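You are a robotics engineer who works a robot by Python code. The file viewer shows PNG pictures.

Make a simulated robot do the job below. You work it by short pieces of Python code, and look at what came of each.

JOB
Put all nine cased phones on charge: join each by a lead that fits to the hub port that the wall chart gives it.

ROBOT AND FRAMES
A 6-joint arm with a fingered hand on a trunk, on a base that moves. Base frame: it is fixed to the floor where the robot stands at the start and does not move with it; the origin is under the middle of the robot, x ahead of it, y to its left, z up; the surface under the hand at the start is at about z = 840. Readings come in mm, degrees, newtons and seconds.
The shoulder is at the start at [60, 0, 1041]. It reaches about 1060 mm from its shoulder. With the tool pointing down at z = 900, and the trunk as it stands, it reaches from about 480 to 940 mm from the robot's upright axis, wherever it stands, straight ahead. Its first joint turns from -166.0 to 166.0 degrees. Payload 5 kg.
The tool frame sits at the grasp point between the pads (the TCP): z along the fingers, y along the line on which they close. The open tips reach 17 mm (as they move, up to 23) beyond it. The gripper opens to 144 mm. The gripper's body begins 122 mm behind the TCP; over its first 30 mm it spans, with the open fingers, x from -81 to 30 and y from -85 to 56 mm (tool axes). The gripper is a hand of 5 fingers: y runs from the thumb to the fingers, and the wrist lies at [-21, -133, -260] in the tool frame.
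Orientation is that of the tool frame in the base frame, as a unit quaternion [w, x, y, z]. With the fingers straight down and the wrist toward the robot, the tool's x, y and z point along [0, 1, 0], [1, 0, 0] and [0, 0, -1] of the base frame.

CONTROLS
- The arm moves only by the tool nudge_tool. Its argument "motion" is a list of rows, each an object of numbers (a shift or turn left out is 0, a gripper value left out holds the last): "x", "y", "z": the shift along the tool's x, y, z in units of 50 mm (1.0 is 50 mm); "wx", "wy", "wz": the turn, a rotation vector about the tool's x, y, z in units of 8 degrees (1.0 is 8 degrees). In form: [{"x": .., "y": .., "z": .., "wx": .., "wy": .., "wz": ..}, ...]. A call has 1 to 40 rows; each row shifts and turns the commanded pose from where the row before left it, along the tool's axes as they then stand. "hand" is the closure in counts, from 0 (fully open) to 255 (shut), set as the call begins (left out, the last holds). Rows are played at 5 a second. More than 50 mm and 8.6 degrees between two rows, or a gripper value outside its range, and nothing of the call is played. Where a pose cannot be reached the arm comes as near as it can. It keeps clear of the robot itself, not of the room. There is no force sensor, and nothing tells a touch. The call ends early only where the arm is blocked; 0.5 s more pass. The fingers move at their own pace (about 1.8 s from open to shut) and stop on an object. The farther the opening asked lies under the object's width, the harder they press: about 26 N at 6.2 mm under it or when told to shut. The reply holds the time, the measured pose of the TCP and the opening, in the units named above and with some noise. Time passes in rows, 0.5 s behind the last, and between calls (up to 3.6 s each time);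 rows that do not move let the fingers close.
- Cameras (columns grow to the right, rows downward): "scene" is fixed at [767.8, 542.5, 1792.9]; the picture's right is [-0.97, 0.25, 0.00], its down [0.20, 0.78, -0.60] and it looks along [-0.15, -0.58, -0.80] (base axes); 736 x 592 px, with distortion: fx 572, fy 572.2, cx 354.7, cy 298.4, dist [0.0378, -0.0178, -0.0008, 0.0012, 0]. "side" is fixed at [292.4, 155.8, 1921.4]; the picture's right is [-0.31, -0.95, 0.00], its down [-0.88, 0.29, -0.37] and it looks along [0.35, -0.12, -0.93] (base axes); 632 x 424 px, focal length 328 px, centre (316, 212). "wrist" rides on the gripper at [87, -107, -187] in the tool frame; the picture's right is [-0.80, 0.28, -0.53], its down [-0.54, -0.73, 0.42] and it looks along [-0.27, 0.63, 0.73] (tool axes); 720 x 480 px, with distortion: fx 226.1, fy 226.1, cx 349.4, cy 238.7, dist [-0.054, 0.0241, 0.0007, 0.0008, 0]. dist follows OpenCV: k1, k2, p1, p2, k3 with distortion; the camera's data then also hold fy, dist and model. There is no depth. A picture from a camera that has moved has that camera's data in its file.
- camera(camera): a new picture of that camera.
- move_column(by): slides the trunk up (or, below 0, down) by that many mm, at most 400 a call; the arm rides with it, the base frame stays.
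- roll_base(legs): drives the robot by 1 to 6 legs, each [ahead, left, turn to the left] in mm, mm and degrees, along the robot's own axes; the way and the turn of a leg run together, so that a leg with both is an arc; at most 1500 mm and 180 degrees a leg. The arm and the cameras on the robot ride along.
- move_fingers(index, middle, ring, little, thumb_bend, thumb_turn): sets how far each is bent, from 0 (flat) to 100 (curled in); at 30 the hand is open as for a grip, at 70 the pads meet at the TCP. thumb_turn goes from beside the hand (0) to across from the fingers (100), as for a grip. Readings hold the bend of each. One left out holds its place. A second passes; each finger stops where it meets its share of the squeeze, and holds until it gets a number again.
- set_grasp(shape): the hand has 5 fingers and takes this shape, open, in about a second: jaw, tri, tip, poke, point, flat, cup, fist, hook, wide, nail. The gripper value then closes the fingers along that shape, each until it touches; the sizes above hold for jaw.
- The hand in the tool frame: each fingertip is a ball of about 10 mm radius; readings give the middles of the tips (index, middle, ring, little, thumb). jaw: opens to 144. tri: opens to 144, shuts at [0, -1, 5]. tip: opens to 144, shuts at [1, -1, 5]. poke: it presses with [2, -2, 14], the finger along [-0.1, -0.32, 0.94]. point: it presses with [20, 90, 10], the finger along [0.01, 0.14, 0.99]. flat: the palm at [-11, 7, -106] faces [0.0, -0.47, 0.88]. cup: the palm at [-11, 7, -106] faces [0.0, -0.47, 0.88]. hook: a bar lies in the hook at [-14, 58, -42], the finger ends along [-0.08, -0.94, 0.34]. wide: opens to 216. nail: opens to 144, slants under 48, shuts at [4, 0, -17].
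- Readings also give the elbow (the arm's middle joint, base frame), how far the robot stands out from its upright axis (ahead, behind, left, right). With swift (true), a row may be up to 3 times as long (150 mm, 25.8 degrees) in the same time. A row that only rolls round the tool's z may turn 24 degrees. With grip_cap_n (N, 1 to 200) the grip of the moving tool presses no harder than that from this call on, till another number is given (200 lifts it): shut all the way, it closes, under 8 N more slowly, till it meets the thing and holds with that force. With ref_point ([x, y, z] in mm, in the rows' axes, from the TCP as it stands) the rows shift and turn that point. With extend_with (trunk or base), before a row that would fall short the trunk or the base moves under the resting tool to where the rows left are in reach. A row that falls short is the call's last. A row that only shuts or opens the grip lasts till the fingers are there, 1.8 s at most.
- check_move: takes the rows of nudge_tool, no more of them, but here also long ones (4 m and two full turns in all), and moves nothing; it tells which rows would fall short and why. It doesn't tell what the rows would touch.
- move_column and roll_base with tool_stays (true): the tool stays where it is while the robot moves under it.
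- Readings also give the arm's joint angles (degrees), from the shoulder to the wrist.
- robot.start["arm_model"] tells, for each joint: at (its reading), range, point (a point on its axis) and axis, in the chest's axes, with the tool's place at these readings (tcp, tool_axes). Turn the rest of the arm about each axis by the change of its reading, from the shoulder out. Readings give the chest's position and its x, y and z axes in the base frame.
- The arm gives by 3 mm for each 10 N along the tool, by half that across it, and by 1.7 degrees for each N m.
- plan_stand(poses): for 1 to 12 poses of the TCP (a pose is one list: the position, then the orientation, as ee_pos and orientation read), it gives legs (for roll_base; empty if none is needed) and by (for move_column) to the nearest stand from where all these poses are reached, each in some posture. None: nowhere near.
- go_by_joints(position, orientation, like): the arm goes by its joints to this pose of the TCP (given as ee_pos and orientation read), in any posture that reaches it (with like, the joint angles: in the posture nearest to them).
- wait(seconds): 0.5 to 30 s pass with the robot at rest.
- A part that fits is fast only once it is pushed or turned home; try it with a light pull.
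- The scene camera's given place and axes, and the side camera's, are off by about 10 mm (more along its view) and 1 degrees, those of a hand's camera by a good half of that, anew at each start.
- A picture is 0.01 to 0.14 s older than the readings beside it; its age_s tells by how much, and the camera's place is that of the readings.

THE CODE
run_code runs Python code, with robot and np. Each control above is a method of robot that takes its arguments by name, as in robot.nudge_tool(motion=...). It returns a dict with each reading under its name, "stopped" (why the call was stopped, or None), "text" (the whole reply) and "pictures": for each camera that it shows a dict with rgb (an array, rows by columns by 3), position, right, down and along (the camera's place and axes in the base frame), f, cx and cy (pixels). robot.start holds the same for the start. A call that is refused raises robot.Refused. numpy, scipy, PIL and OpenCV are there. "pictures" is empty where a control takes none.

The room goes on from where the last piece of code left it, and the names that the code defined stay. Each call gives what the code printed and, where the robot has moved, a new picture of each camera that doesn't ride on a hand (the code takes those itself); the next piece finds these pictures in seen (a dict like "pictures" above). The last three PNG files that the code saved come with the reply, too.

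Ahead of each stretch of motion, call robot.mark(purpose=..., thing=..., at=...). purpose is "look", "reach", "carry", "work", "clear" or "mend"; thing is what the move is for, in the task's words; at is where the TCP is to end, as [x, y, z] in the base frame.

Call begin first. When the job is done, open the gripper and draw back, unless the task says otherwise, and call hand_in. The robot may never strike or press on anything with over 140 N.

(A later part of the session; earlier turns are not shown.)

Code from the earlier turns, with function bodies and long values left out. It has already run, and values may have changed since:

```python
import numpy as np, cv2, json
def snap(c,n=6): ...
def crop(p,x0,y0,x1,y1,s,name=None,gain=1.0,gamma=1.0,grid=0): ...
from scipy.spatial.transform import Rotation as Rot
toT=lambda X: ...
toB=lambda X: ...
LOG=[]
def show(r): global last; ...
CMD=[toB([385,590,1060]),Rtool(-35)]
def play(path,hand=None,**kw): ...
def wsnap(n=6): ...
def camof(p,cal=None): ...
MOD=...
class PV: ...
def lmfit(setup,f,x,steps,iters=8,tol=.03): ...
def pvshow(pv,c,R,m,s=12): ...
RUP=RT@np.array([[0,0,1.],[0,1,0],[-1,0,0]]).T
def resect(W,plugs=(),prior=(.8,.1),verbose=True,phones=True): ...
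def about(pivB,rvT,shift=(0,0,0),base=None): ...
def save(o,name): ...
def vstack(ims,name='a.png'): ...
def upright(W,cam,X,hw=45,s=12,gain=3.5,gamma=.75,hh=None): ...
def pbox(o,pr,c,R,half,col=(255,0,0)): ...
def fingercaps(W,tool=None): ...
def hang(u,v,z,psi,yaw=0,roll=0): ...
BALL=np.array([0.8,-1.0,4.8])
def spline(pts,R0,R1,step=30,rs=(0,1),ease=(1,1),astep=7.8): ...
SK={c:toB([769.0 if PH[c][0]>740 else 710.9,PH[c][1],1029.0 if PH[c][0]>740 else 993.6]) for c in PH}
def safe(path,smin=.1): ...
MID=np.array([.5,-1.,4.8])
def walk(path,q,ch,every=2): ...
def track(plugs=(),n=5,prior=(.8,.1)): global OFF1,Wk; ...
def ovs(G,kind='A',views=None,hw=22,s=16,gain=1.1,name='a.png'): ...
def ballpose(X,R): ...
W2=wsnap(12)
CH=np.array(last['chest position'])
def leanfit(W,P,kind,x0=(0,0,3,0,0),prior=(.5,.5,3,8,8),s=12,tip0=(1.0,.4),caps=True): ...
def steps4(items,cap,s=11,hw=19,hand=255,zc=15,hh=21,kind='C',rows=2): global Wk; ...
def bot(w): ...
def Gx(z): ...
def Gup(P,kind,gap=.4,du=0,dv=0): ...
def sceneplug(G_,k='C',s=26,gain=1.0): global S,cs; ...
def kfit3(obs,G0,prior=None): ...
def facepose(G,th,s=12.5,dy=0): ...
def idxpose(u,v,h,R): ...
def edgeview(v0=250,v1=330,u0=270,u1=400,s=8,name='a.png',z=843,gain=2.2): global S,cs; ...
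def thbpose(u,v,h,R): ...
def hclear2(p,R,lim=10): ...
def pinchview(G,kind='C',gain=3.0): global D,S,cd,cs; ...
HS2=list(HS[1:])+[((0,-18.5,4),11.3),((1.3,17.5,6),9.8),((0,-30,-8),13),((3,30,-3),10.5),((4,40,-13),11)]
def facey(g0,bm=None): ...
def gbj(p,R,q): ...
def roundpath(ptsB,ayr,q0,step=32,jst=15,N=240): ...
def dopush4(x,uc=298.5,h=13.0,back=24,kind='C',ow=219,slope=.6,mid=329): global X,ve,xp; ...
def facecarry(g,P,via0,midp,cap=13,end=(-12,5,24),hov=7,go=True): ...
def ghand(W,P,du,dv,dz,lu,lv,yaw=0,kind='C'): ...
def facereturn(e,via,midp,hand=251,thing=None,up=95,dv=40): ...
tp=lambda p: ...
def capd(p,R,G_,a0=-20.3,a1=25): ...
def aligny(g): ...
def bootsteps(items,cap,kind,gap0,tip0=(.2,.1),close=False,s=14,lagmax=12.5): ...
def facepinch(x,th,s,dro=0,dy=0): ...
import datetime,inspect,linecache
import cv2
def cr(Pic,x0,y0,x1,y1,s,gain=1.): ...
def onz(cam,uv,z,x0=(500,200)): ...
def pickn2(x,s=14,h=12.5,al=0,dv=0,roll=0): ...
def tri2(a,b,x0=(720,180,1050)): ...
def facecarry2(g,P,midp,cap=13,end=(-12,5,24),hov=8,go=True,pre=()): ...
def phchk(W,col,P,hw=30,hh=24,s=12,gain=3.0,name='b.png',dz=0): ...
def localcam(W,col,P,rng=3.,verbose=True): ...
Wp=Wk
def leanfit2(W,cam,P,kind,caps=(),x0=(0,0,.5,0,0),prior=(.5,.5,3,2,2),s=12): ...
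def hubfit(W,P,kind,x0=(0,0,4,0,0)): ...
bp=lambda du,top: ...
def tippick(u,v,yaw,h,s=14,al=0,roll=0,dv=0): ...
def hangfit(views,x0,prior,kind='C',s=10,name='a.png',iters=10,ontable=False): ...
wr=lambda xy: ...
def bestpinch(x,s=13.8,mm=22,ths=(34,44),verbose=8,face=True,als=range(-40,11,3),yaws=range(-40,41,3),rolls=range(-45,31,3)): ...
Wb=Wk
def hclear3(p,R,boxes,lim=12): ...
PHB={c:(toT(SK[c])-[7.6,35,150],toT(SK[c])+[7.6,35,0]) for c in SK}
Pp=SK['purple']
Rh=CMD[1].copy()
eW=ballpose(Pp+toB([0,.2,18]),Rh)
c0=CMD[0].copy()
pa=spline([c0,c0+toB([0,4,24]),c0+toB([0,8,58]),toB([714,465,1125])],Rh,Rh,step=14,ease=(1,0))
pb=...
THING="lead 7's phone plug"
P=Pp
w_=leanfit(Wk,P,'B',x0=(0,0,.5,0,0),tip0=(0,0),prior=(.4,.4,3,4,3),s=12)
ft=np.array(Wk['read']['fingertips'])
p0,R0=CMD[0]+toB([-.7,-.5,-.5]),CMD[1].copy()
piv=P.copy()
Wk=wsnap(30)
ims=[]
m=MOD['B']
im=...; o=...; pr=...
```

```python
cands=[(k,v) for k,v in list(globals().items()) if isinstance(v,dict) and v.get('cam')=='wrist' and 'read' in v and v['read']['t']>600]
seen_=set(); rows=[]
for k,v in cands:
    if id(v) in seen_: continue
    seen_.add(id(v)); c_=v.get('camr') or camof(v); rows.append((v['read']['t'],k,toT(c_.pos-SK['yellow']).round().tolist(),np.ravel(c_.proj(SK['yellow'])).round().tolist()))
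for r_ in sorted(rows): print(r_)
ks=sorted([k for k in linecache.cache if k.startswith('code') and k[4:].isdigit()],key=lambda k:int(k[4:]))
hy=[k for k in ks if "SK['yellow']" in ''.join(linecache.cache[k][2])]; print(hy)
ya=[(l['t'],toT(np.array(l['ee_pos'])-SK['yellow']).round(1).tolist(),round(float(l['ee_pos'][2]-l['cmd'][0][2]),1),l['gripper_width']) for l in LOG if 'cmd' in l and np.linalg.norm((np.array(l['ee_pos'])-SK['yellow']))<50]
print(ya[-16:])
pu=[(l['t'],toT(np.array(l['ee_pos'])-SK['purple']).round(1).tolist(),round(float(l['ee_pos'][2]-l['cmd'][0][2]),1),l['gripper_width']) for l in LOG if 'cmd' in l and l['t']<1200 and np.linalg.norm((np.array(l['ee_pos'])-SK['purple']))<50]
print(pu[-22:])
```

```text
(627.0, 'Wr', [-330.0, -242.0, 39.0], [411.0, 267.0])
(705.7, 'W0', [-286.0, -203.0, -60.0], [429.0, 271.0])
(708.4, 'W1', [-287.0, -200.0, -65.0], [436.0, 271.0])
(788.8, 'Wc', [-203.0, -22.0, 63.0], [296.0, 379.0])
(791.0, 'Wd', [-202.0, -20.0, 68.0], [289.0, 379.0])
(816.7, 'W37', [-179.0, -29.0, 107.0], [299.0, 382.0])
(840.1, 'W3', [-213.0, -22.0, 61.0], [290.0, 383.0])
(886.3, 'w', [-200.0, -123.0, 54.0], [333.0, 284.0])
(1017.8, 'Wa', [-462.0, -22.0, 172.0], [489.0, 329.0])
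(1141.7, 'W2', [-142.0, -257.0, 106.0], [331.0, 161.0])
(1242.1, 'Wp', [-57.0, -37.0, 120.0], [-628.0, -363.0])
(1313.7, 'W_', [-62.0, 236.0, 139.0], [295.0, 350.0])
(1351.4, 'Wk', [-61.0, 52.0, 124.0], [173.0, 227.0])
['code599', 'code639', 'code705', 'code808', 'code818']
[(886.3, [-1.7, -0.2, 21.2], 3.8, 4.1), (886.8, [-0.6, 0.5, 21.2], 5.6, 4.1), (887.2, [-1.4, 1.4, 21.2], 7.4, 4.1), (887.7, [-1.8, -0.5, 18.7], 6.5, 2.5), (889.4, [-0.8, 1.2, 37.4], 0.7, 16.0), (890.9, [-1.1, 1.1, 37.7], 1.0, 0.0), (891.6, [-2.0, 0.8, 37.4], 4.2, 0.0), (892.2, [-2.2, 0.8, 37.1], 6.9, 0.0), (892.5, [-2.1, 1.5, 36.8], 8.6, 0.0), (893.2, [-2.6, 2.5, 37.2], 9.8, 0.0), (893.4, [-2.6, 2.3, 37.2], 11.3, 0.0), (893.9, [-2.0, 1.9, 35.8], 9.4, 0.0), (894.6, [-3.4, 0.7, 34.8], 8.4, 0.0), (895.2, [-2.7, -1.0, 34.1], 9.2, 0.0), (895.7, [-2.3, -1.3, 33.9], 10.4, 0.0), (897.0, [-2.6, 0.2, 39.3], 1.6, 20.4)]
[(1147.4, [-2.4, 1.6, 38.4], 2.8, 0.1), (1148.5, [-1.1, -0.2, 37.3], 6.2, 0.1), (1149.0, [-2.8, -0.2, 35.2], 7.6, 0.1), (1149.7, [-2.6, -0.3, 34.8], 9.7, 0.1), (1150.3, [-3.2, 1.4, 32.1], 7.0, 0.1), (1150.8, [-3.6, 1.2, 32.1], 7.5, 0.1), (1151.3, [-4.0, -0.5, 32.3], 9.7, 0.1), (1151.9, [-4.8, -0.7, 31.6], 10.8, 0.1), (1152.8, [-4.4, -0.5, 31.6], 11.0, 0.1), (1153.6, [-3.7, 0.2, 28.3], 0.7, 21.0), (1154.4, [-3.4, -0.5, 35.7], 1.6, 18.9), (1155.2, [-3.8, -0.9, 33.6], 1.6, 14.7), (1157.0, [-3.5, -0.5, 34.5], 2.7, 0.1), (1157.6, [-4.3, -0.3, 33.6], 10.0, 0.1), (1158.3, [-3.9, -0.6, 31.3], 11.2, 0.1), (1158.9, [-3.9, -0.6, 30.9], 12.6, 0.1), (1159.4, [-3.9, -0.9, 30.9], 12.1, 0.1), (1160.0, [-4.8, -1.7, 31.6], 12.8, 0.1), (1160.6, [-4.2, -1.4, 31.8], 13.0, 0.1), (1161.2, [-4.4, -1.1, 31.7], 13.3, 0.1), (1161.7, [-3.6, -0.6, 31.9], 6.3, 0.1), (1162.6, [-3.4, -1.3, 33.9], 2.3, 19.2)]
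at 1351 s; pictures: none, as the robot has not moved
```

```python
pp=about(piv,(0,0,0),(-.6,0,-1.2),(p0,R0))
robot.mark(purpose='clear',thing=THING,at=list(pp[0]))
play([about(piv,(0,0,0),(-1.2,-.5,-5),(p0,R0)),pp],hand=255,grip_cap_n=12); play([pp]*2,hand=226)
Wk=wsnap(30); resect(Wk); Wq=Wk; ims=[]
for col,k in (('green','C'),('pink','C'),('orange','C'),('purple','B')):
    Pq=SK[col]; m=MOD[k]
    cl,Xs=localcam(Wk,col,Pq,rng=1.5,verbose=False); print(col,toT(cl.pos-Wk['camr'].pos).round(2),end=' ')
    leanfit2(Wk,cl,Pq,k,caps=fingercaps(Wk),prior=(.4,.4,3,3,3))
    im,pr,sc=upright(Wk,cl,Pq+[0,0,14],hw=13,hh=24,s=17,gain=3.0); o=im.copy(); pbox(o,pr,Pq+[0,0,m[0]],RUP,m[:3],(255,0,0)); ims.append(o)
save(np.hstack(ims),'a.png')
def multilean(views,P,kind,x0=(0,0,.5,0,0,0),prior=(.4,.4,3,3,3,8),m=None,name='b.png',s=8):
    m=MOD[kind] if m is None else m
    def G(x):
        R=Rot.from_rotvec(toB(np.radians([-x[4],x[3],0]))).as_matrix()@Rot.from_euler('z',x[5],degrees=True).as_matrix()@RUP
        return P+toB([x[0],x[1],x[2]-m[4]])+R[:,0]*(m[0]+m[4]),R
    x0=np.array(x0,float); pv=[PV(W,c,*G(x0),m,caps=fingercaps(W),zclip=P[2]) for W,c in views]
    def su(x):
        for v in pv: v.setup(*G(x),m)
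    x,sd,cost=lmfit(su,lambda x:np.concatenate([v.res(*G(x),m) for v in pv]+[np.tile((x-x0)/np.array(prior)*.7,50)]),x0,[.2,.2,.2,1,1,1],10)
    su(x); print('tip %.2f %.2f gap %.2f lean u %.1f v %.1f yaw %.1f cost %.2f'%(*x,cost))
    if name: vstack([pvshow(v,*G(x),m,s) for v in pv],name)
    return x
vy=[(W_,localcam(W_,'yellow',SK['yellow'],rng=1.5,verbose=False)[0]) for W_ in (Wk,Wb,W2)]
multilean(vy,SK['yellow'],'B')
vp=[(W_,localcam(W_,'purple',SK['purple'],rng=1.5,verbose=False)[0]) for W_ in (Wk,Wp,Wb)]
multilean(vp,SK['purple'],'B',name='c.png')
```

```text
t 1352.2 T [ 769.86   245.718 1048.6  ] alpha 4.5 y [ 0.997 -0.001  0.079] w 2.5 stop None q [17.8, 44.1, 0.0, 72.2, 126.8, -54.9, -120.9] chest [51.3, 201.8, 1167.9]
   n 2 cmd [ 768.987  245.993 1047.695] meas-cmd [ 0.872 -0.276  0.905] rot [ 0.092 -0.038  0.284] tips [2.0, 13.0, 5.6] [-1.3, -13.7, 3.5]
t 1353.3 T [ 769.523  243.476 1049.5  ] alpha 4.5 y [ 0.997 -0.001  0.079] w 18.5 stop None q [17.8, 44.1, 0.0, 72.2, 126.7, -54.9, -121.0] chest [50.8, 201.9, 1169.7]
   n 2 cmd [ 768.987  245.993 1047.695] meas-cmd [ 0.536 -2.518  1.805] rot [ 0.092 -0.038  0.284] tips [0.6, 19.1, 6.2] [-0.4, -20.2, 4.0]
resect n 3 7 cost 66/178 d [ 0.043  0.358 -1.169  0.026  0.026  0.154] tool [ 769.542  244.434 1049.881] -cmd [ 0.555 -1.559  2.186] rot [ 0.096 -0.005  0.302]
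green [-0.19  0.04  0.34] tip -0.15 -0.50 gap 0.46 lean u 0.9 v -0.8 cost 0.85
pink [-1.69  2.44  3.75] tip -0.33 0.09 gap 1.92 lean u -0.3 v 0.1 cost 2.55
orange [-0.32 -0.09  1.03] tip -0.30 -0.08 gap 1.08 lean u -0.2 v 1.7 cost 2.05
purple [ 1.95 -2.29 -1.87] tip 0.34 0.22 gap 1.01 lean u -0.4 v 2.1 cost 3.02
tip -0.26 -0.08 gap 0.15 lean u 4.0 v -2.2 yaw -0.2 cost 1.98
tip 0.09 0.17 gap 1.31 lean u -1.2 v 1.1 yaw -8.0 cost 3.64
at 1353 s; pictures: scene, side, a.png, b.png, c.png
```

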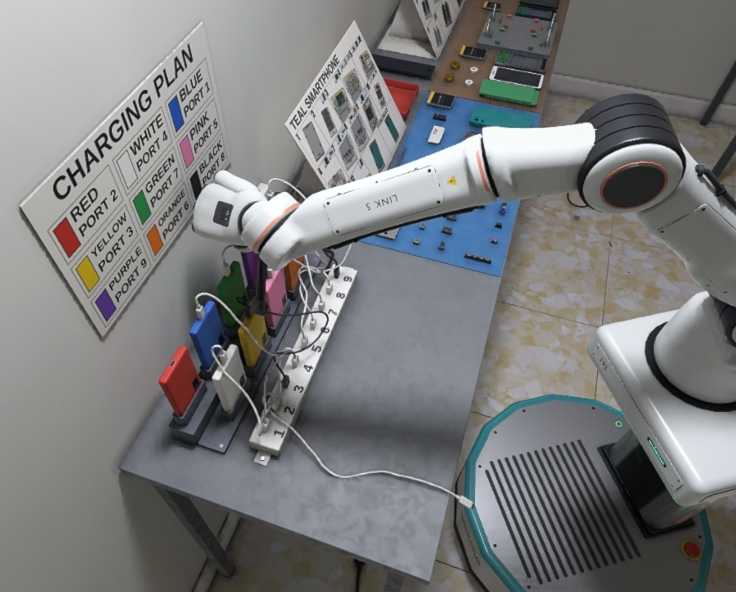

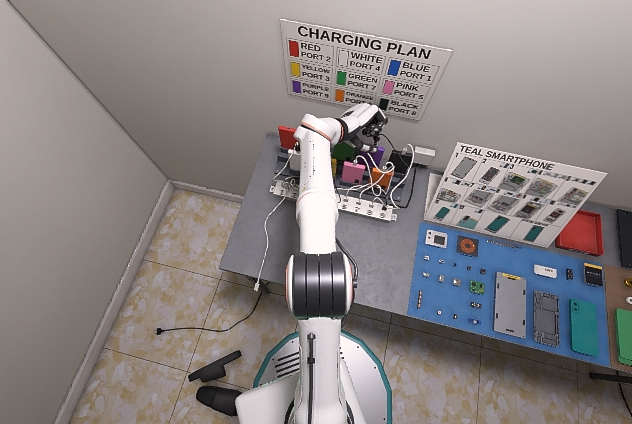

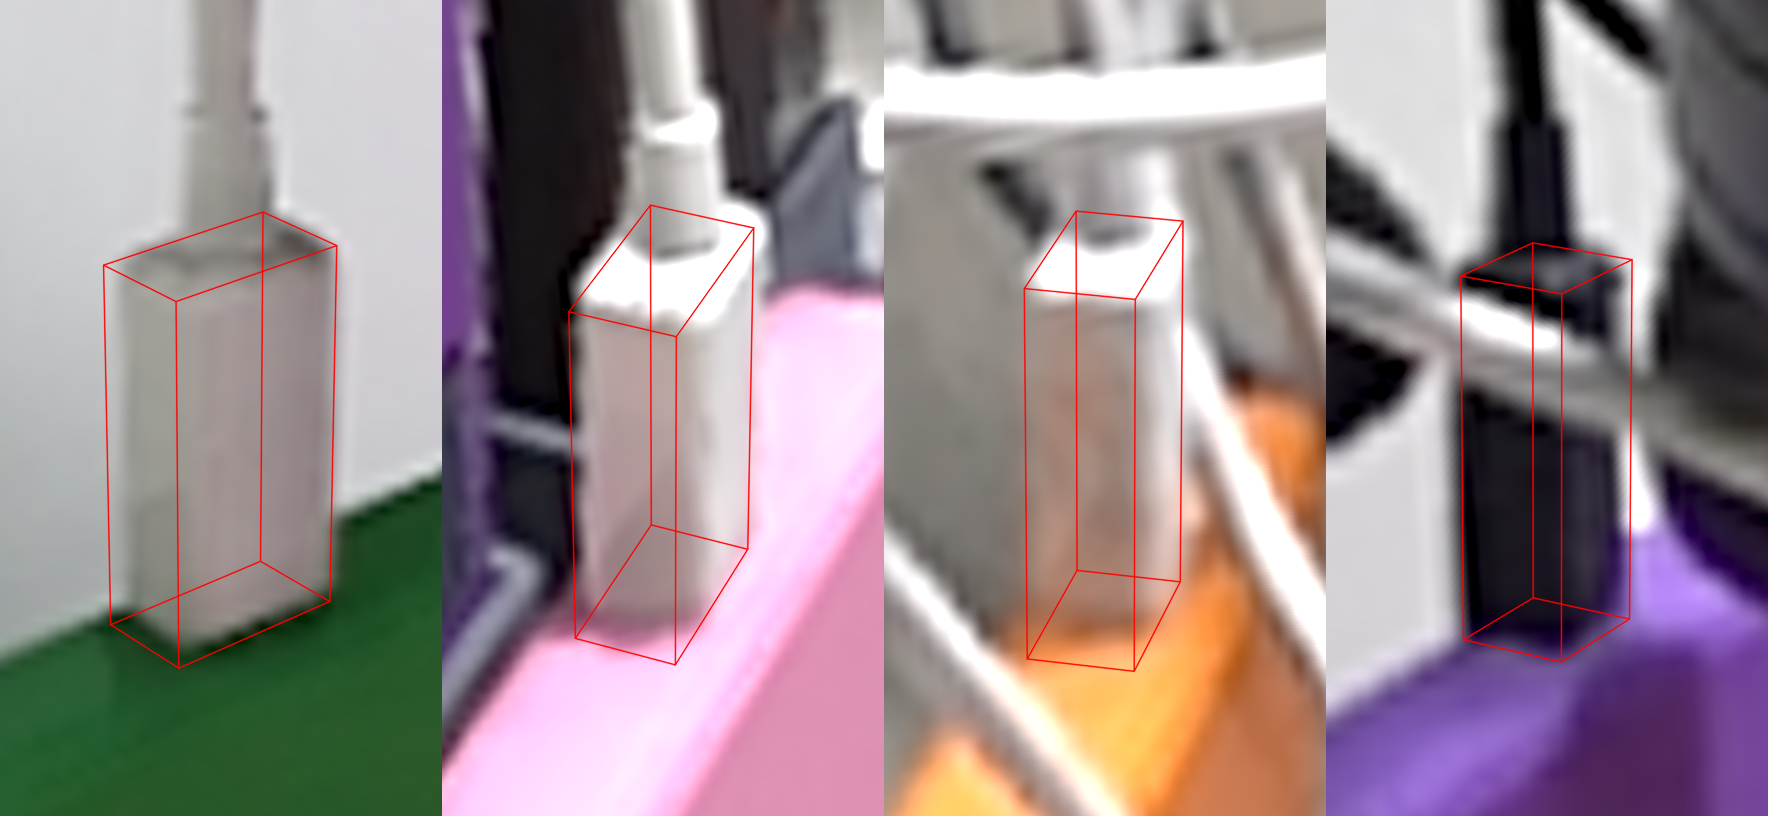

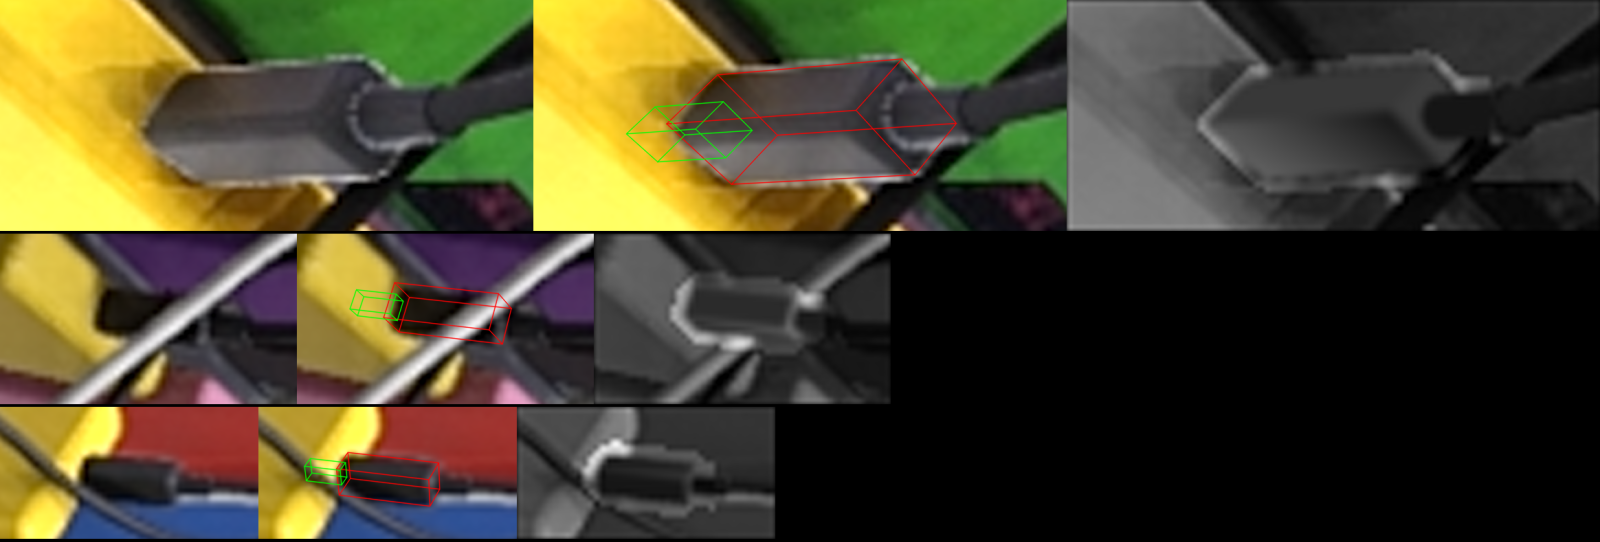

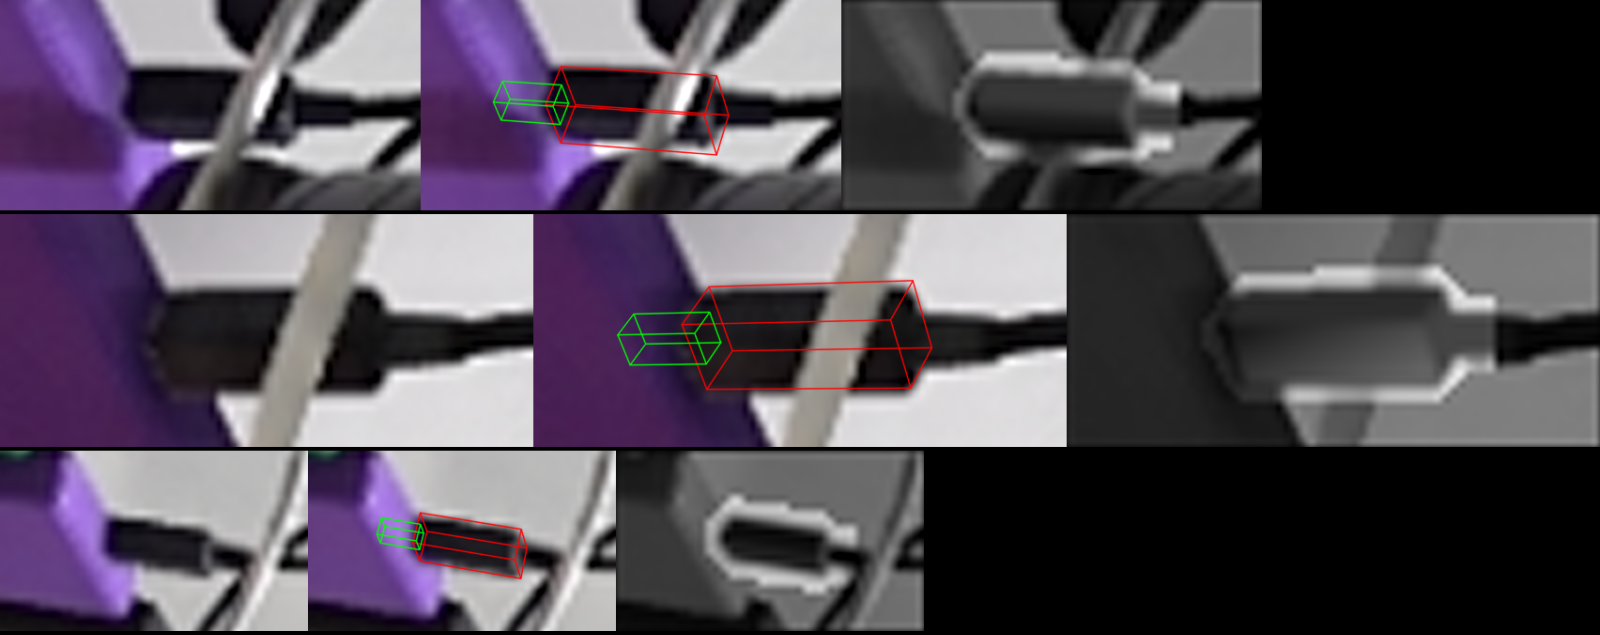

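```python
import datetime, linecache, inspect, re
S=snap('scene',10); D=snap('side',10)
save(np.vstack([crop(S,0,0,736,592,2)]),'a.png')
save(crop(D,100,0,532,424,3),'b.png')
```

```text
at 1353 s; pictures: a.png, b.png
```

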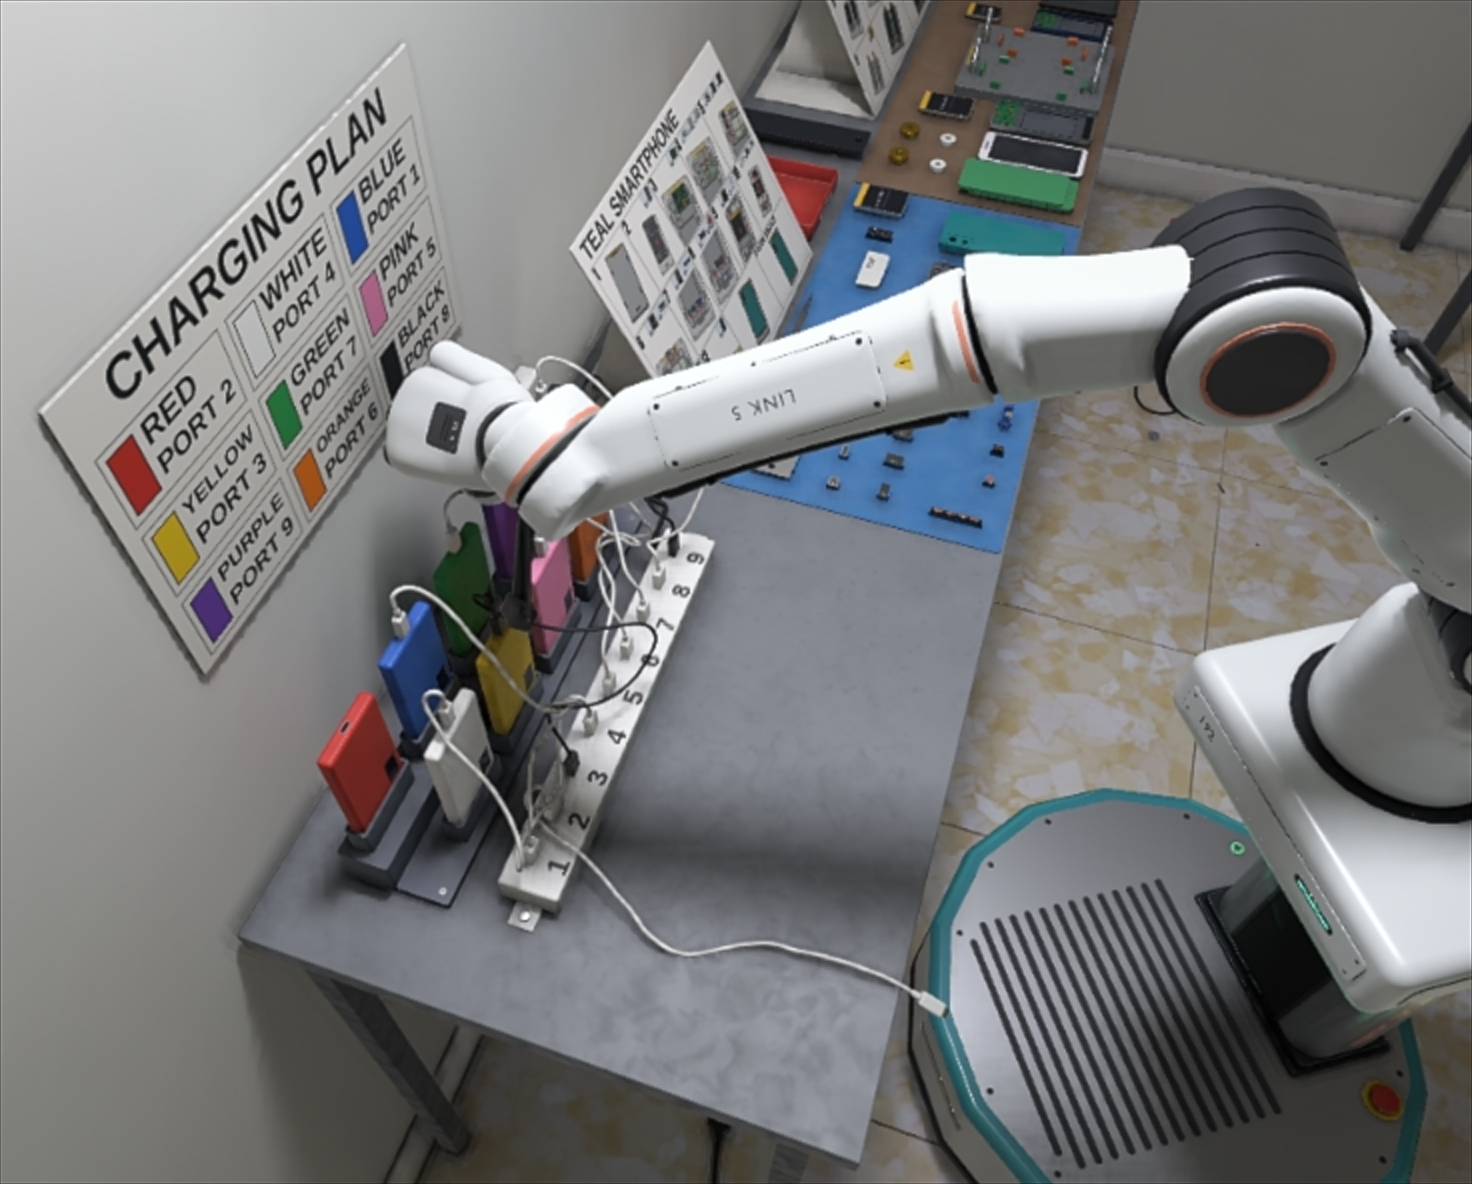

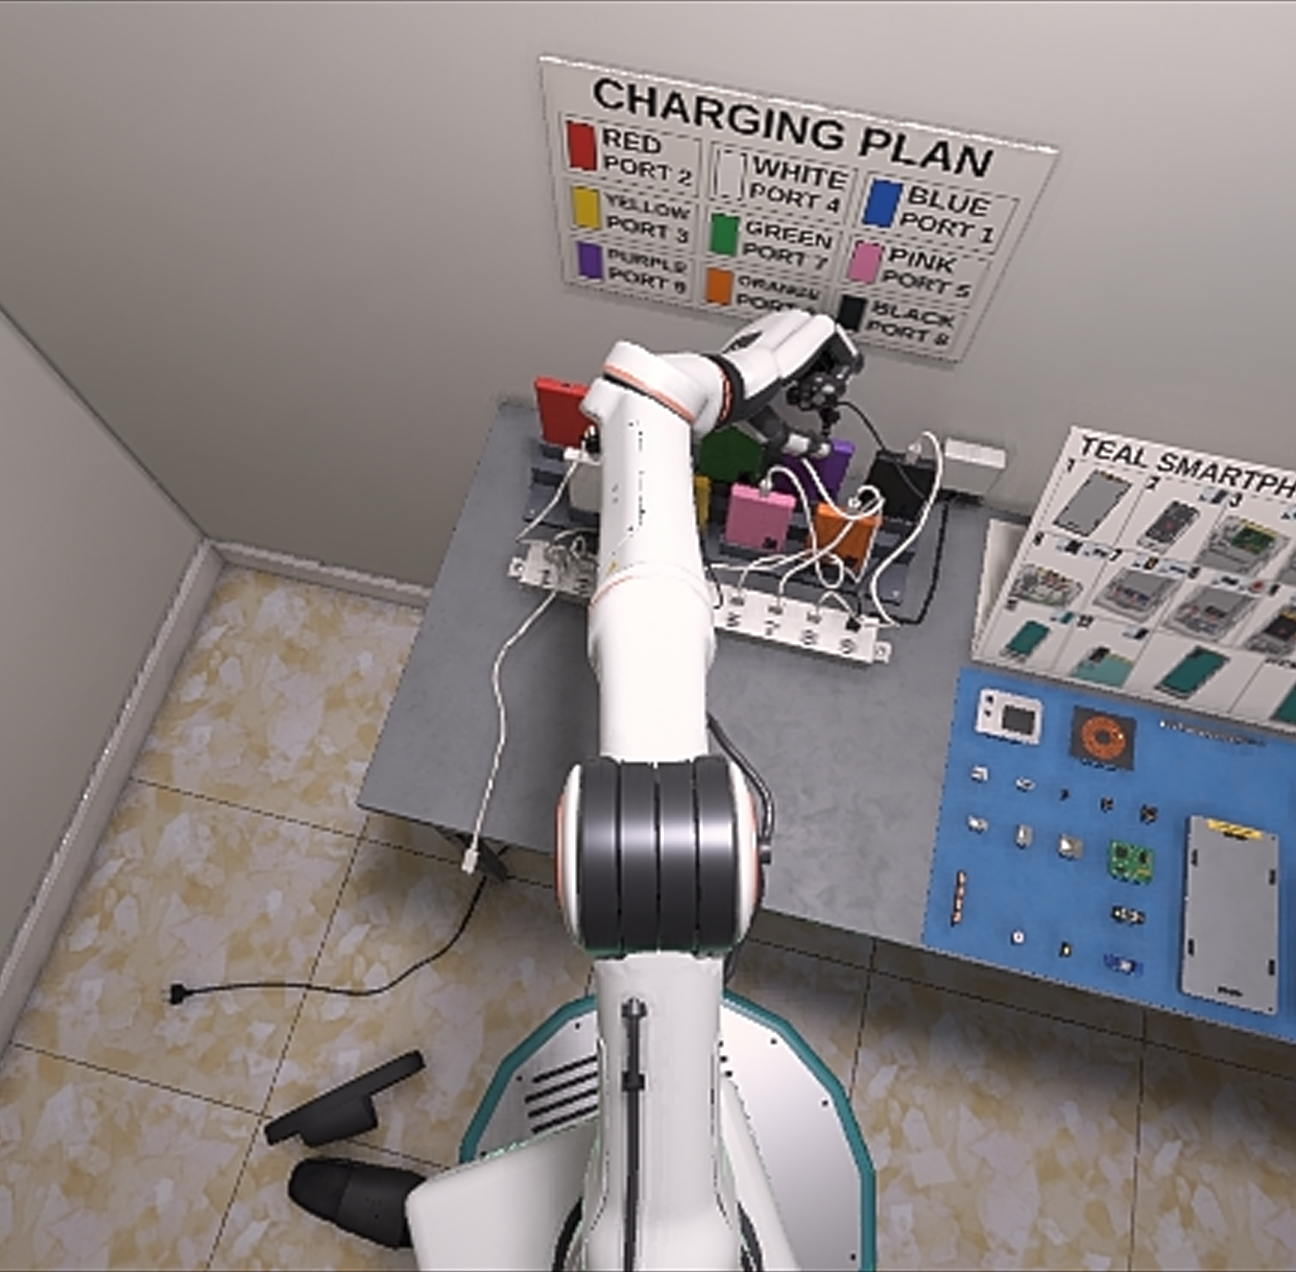

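```python
ks=sorted([k for k in linecache.cache if re.match(r'^<?code\d+',k)],key=lambda k:int(re.sub(r'\D','',k)))
OFF1=np.array([-.6,-.9,1.8]); Py=SK['yellow']; Rh=CMD[1].copy()
eW=ballpose(Py+toB([.2,.4,18]),Rh); c0=CMD[0].copy()
print(toT(eW[0]))
pa=spline([c0,c0+toB([0,5,30]),c0+toB([0,14,72]),toB([757,300,1155])],Rh,Rh,step=16,ease=(1,0))
pb=spline([pa[-1][0],toB([738,360,1160]),eW[0]+toB([10,14,118]),eW[0]+toB([5,11,92])],Rh,Rh,step=20,ease=(0,1))
print([toT(p).round().astype(int).tolist() for p,R in pa+pb])
walk(pa+pb,last['joint angles'],CH,0); safe(pa+pb)
robot.mark(purpose='clear',thing=THING,at=list(pa[-1][0])); play(pa,hand=226)
THING="lead 4's phone plug"; P=Py
robot.mark(purpose='reach',thing=THING,at=list(eW[0])); play(pb+[pb[-1]],hand=230)
track(n=20)
w_=leanfit(Wk,P,'B',x0=(0,0,.5,0,0),tip0=(0,0),prior=(.4,.4,3,4,3),s=12); vstack([w_[1]],'a.png')
im,pr,sc=upright(Wk,Wk['camr'],P+[0,0,18],hw=36,hh=40,s=12,gain=2.8); o=im.copy(); m=MOD['B']; pbox(o,pr,P+[0,0,m[0]],RUP,m[:3],(255,0,0)); save(np.hstack([im,o]),'b.png')
save(crop(Wk,150,100,600,480,3,gain=2.0),'c.png')
```

```text
[ 712.387  387.742 1013.995]
[[769, 247, 1055], [769, 249, 1064], [769, 251, 1076], [769, 252, 1089], [770, 254, 1103], [769, 259, 1117], [767, 267, 1130], [764, 278, 1140], [761, 289, 1148], [757, 300, 1155], [752, 316, 1159], [746, 333, 1161], [741, 352, 1161], [735, 370, 1157], [730, 386, 1150], [725, 398, 1139], [721, 403, 1126], [719, 401, 1114], [717, 399, 1106]]
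  min {'slab': 199, 'leg': 403, 'slip': 1053, 'hub': 201, 'ph': 40, 'wall': 19, 'ph2': 10, 'cords': 139, 'base': 895, 'floor': 1056}
   rows 19 jstep 2 smin 0.26 [   4.   40.   61.  127.  -76. -129.] [  18.   44.   72.  142.  -56. -116.] cam z 1129
t 1355.8 T [ 756.639  298.022 1156.6  ] alpha 4.6 y [ 0.997 -0.001  0.081] w 18.5 stop None q [13.0, 39.7, 0.0, 64.1, 139.2, -66.5, -128.9] chest [50.8, 202.1, 1169.7]
   n 10 cmd [ 757.  300. 1155.] meas-cmd [-0.361 -1.978  1.6  ] rot [ 0.039 -0.131  0.317] tips [0.6, 19.1, 6.2] [0.0, -18.8, 4.4]
t 1357.9 T [ 718.375  398.08  1108.8  ] alpha 4.6 y [ 0.997 -0.001  0.081] w 14.0 stop None q [3.8, 42.4, 0.0, 66.7, 138.5, -72.8, -116.5] chest [50.9, 202.4, 1169.7]
   n 10 cmd [ 717.387  398.742 1105.995] meas-cmd [ 0.987 -0.662  2.805] rot [ 0.039 -0.131  0.317] tips [1.3, 16.9, 5.5] [-0.1, -18.2, 4.3]
resect n 9 9 cost 63/257 d [-0.866  0.104 -0.043  0.009 -0.042  0.141] tool [ 716.617  397.48  1108.038] -cmd [-0.77  -1.262  2.043] rot [ 0.094 -0.045  0.28 ]
tip -0.22 0.04 gap -0.15 lean u 2.4 v -1.8 cost 1.80
at 1358 s; pictures: scene, side, a.png, b.png, c.png
```

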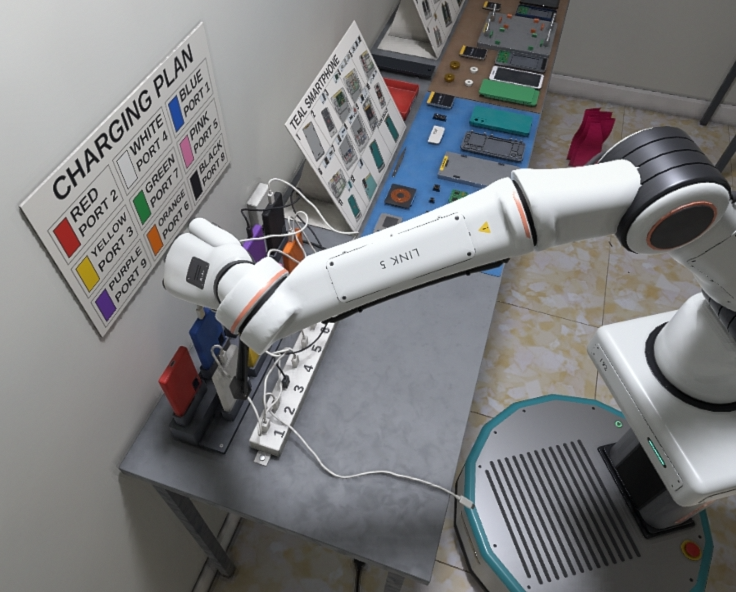

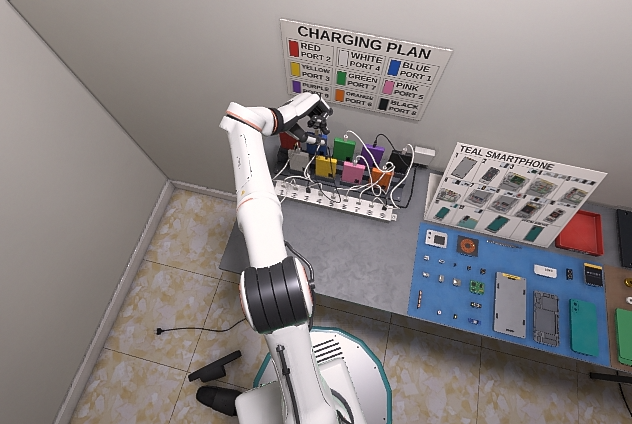

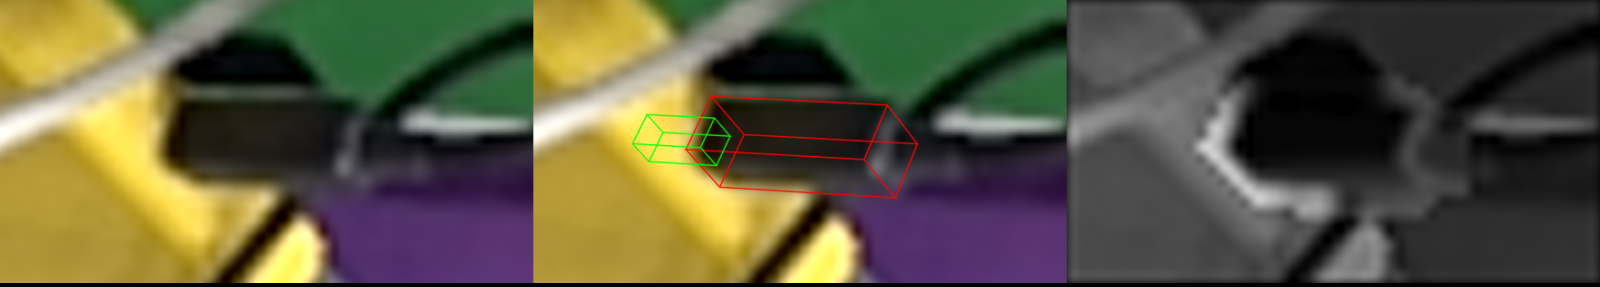

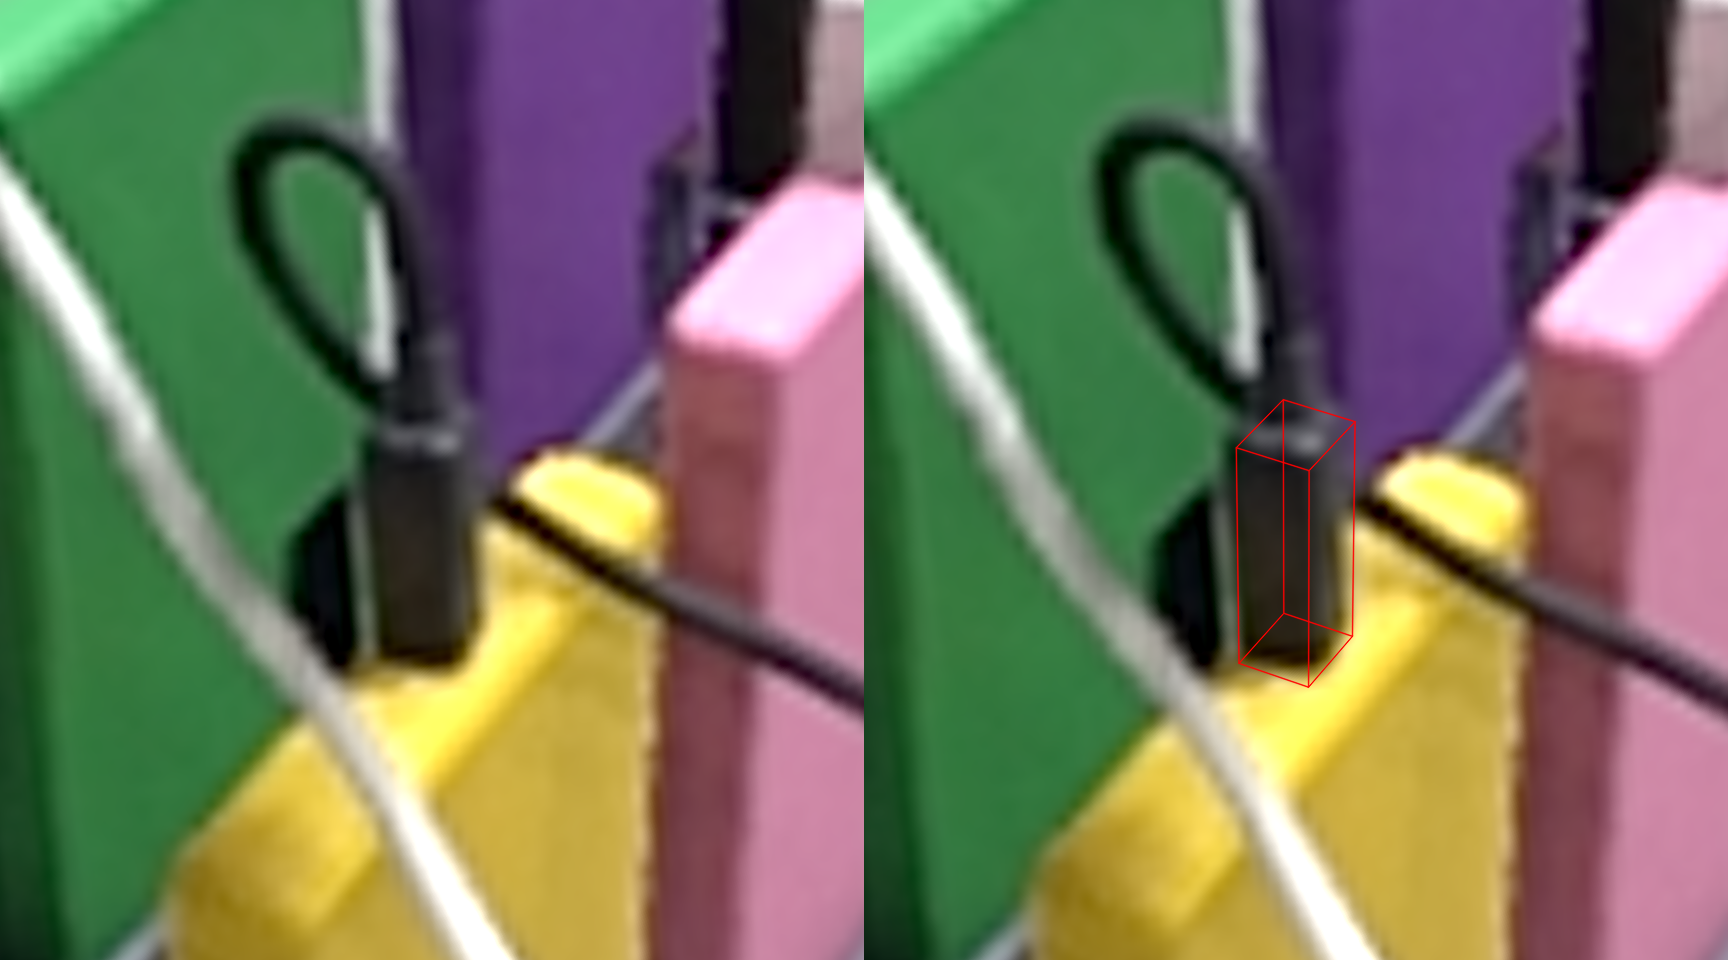

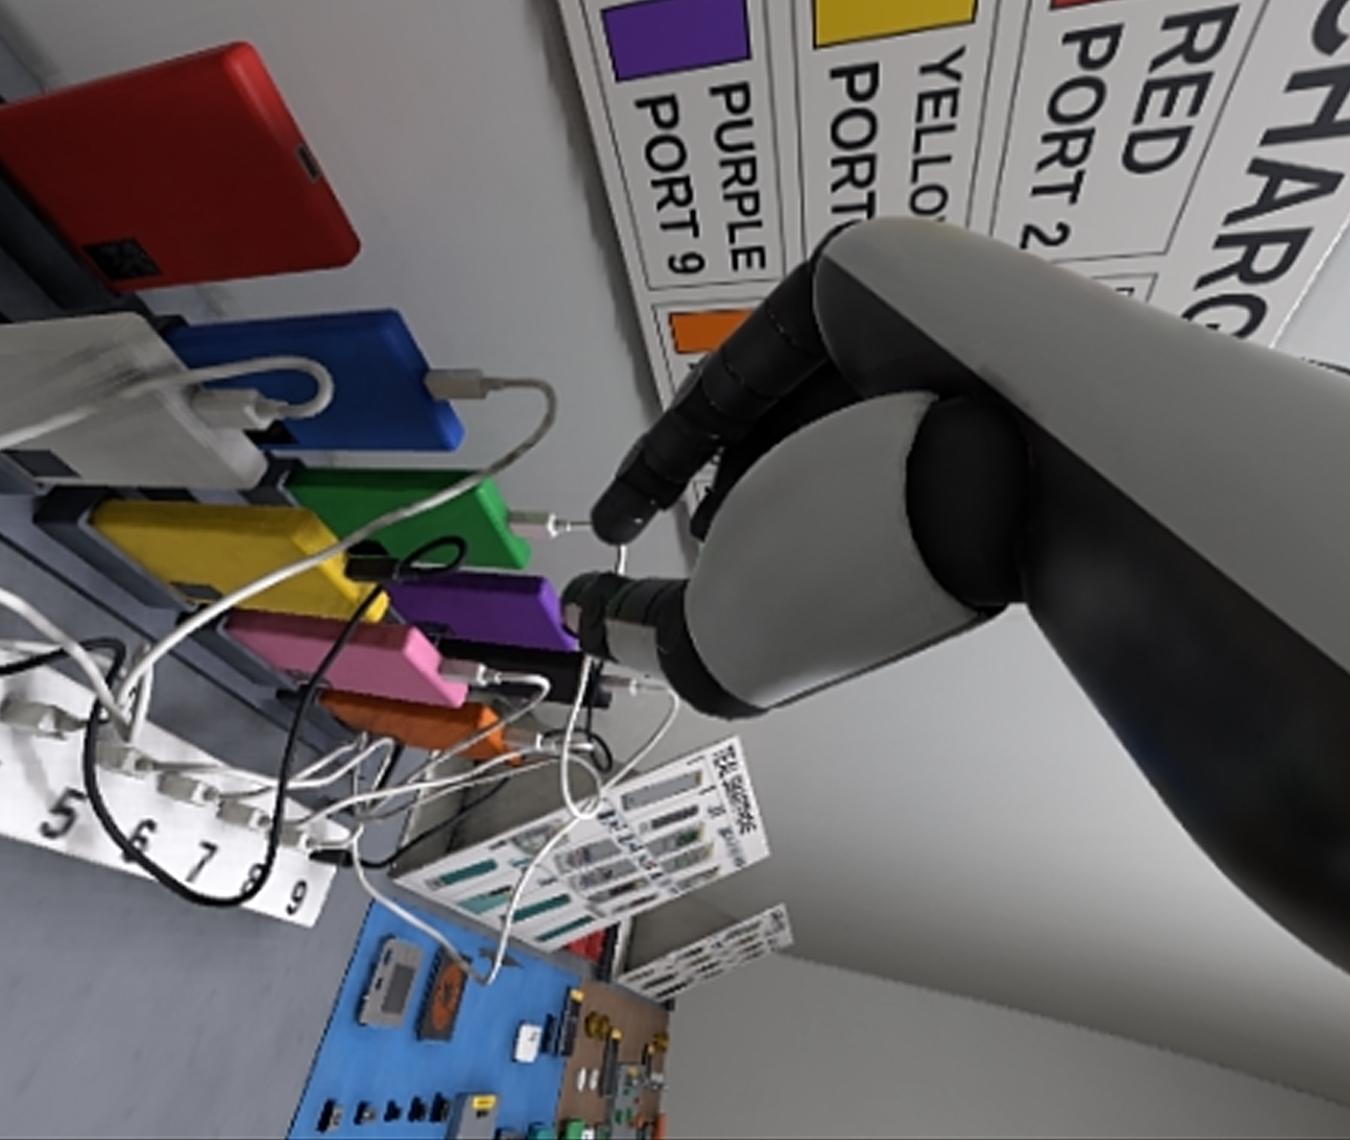

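```python
cs=camof(S); cw=Wk['camr']
wp=np.array([(550,400),(535,440),(490,472),(440,497),(380,523),(320,555),(260,583),(200,622),(150,662),(120,705)])/3+[150,100]-1/3
sp=np.array([(393,600),(400,590),(420,592),(440,610),(465,645),(490,675),(520,700),(550,712),(580,705),(600,695)])/2-.25
from scipy.interpolate import splprep,splev
tck,_=splprep(sp.T,s=0); dense=np.array(splev(np.linspace(0,1,300),tck)).T
print([m for m in dir(cw) if not m.startswith('_')])
pts=[]
for w in wp:
    d=np.ravel(cw.ray(w)) if hasattr(cw,'ray') else None
    d=d/np.linalg.norm(d); ts=np.arange(120,420,1.); X=cw.pos+ts[:,None]*d; uv=cs.proj(X)
    dd=np.linalg.norm(uv[:,None]-dense[None],axis=2).min(1); i=dd.argmin(); pts.append(X[i]); print(toT(X[i]).round(),round(dd[i],1),ts[i])
pts=np.array(pts); tck,_=splprep(pts.T,s=60); cord=np.array(splev(np.linspace(0,1,100),tck)).T
for dz in (40,20,0):
    p=eW[0]+toB(OFF1)+[0,0,dz]; Pp_=np.array([p+Rh@np.array(h,float) for h,_ in HS2]); rr=np.array([r_ for _,r_ in HS2])
    print(dz,(np.linalg.norm(Pp_[:,None]-cord[None],axis=2).min(1)-rr).round(), hclear3(eW[0]+[0,0,dz],Rh,PHB))
```

```text
['R', 'cx', 'cy', 'd', 'f', 'fy', 'moved', 'onz', 'p', 'pos', 'proj', 'ray']
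[ 765.  425. 1080.] 0.2 253.0
[ 752.  417. 1075.] 0.1 252.0
[ 730.  424. 1067.] 0.1 238.0
[ 708.  440. 1063.] 0.1 217.0
[ 691.  449. 1055.] 0.0 208.0
[ 676.  455. 1046.] 0.2 203.0
[ 666.  454. 1030.] 0.2 211.0
[ 653.  454. 1017.] 0.1 217.0
[ 643.  448. 1002.] 0.1 230.0
[633. 438. 989.] 0.0 244.0
40 [  1.   6.  17.  42.  73.  51.  87.  34.  34.  50.  97. 104. 147. 139. 161.  44.  35.  40.  24.  13.] {'blueplug': (2, 10.3)}
20 [ 10. -10.   5.  28.  56.  36.  67.  33.  21.  32.  78.  86. 130. 129. 147.  52.  47.  44.  36.  25.] {'blue': (20, 9.2), 'blueplug': (2, -9.4)}
0 [ 28.   6.   9.  19.  41.  26.  48.  38.  12.  15.  59.  68. 113. 120. 135.  64.  62.  53.  52.  42.] {'blue': (20, -0.6), 'yellow': (16, 9.2), 'blueplug': (2, -12.2)}
at 1358 s; pictures: none, as the robot has not moved
```

```python
S=snap('scene',20); cs=camof(S); D=snap('side',16); cd=camof(D)
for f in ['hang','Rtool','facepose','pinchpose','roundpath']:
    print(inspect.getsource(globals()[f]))
print(MOD, BALL, MID)
hy=[k for k in ks if "roll_base" in ''.join(linecache.cache[k][2])]; print(hy); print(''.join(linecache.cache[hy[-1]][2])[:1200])
x=np.array([283,512,831,30,0,0.]); 
ovs(hang(*x),'C',hw=18,s=20)
```

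```text
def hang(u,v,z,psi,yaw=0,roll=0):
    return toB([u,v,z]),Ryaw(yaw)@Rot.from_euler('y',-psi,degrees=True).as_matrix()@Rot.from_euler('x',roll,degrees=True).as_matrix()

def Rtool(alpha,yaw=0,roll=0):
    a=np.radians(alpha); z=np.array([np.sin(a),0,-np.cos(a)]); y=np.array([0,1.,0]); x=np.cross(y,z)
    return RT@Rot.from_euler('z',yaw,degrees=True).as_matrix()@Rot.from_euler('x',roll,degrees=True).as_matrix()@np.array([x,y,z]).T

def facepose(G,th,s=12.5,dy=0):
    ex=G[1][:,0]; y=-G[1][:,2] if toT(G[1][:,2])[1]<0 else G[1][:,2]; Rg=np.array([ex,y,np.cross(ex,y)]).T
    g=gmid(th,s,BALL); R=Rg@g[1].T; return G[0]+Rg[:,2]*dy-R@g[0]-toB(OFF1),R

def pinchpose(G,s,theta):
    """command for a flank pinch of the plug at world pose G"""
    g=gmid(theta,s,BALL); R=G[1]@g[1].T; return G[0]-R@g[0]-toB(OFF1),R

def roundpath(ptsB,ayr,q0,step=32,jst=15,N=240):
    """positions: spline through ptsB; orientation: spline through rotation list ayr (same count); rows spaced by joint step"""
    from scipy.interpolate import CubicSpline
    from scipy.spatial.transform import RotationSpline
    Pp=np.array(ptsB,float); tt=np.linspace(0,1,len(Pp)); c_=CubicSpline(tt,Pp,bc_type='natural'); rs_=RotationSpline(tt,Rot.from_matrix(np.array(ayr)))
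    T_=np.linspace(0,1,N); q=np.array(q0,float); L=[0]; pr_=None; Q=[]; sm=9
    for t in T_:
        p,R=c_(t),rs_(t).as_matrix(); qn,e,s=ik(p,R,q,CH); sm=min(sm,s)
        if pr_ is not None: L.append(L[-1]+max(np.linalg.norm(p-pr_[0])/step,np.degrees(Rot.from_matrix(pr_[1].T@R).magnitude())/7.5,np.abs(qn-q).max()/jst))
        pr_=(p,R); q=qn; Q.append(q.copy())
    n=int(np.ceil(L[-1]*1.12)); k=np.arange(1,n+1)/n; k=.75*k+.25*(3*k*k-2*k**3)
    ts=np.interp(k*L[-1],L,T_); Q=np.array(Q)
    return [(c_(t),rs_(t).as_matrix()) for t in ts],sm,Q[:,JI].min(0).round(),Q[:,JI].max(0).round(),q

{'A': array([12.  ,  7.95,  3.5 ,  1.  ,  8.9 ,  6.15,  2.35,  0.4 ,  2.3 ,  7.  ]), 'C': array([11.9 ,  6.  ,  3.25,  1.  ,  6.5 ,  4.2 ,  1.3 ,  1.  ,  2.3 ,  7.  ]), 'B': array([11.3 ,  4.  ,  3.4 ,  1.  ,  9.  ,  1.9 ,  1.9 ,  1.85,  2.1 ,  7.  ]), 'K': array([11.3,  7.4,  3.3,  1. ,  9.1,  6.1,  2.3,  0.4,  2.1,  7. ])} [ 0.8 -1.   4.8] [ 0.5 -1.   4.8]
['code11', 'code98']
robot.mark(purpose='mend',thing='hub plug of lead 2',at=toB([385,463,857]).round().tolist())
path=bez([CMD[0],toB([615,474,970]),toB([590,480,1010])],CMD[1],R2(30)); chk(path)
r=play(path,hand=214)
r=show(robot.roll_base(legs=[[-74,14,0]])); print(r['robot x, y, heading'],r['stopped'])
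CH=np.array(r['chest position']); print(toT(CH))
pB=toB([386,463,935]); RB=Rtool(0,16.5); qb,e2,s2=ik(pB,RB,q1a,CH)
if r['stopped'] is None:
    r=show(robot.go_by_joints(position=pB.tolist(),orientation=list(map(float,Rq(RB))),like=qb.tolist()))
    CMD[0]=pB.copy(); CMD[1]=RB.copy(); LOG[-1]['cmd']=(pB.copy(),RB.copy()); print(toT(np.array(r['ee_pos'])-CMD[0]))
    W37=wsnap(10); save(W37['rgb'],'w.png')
at 1358 s; pictures: a.png
```

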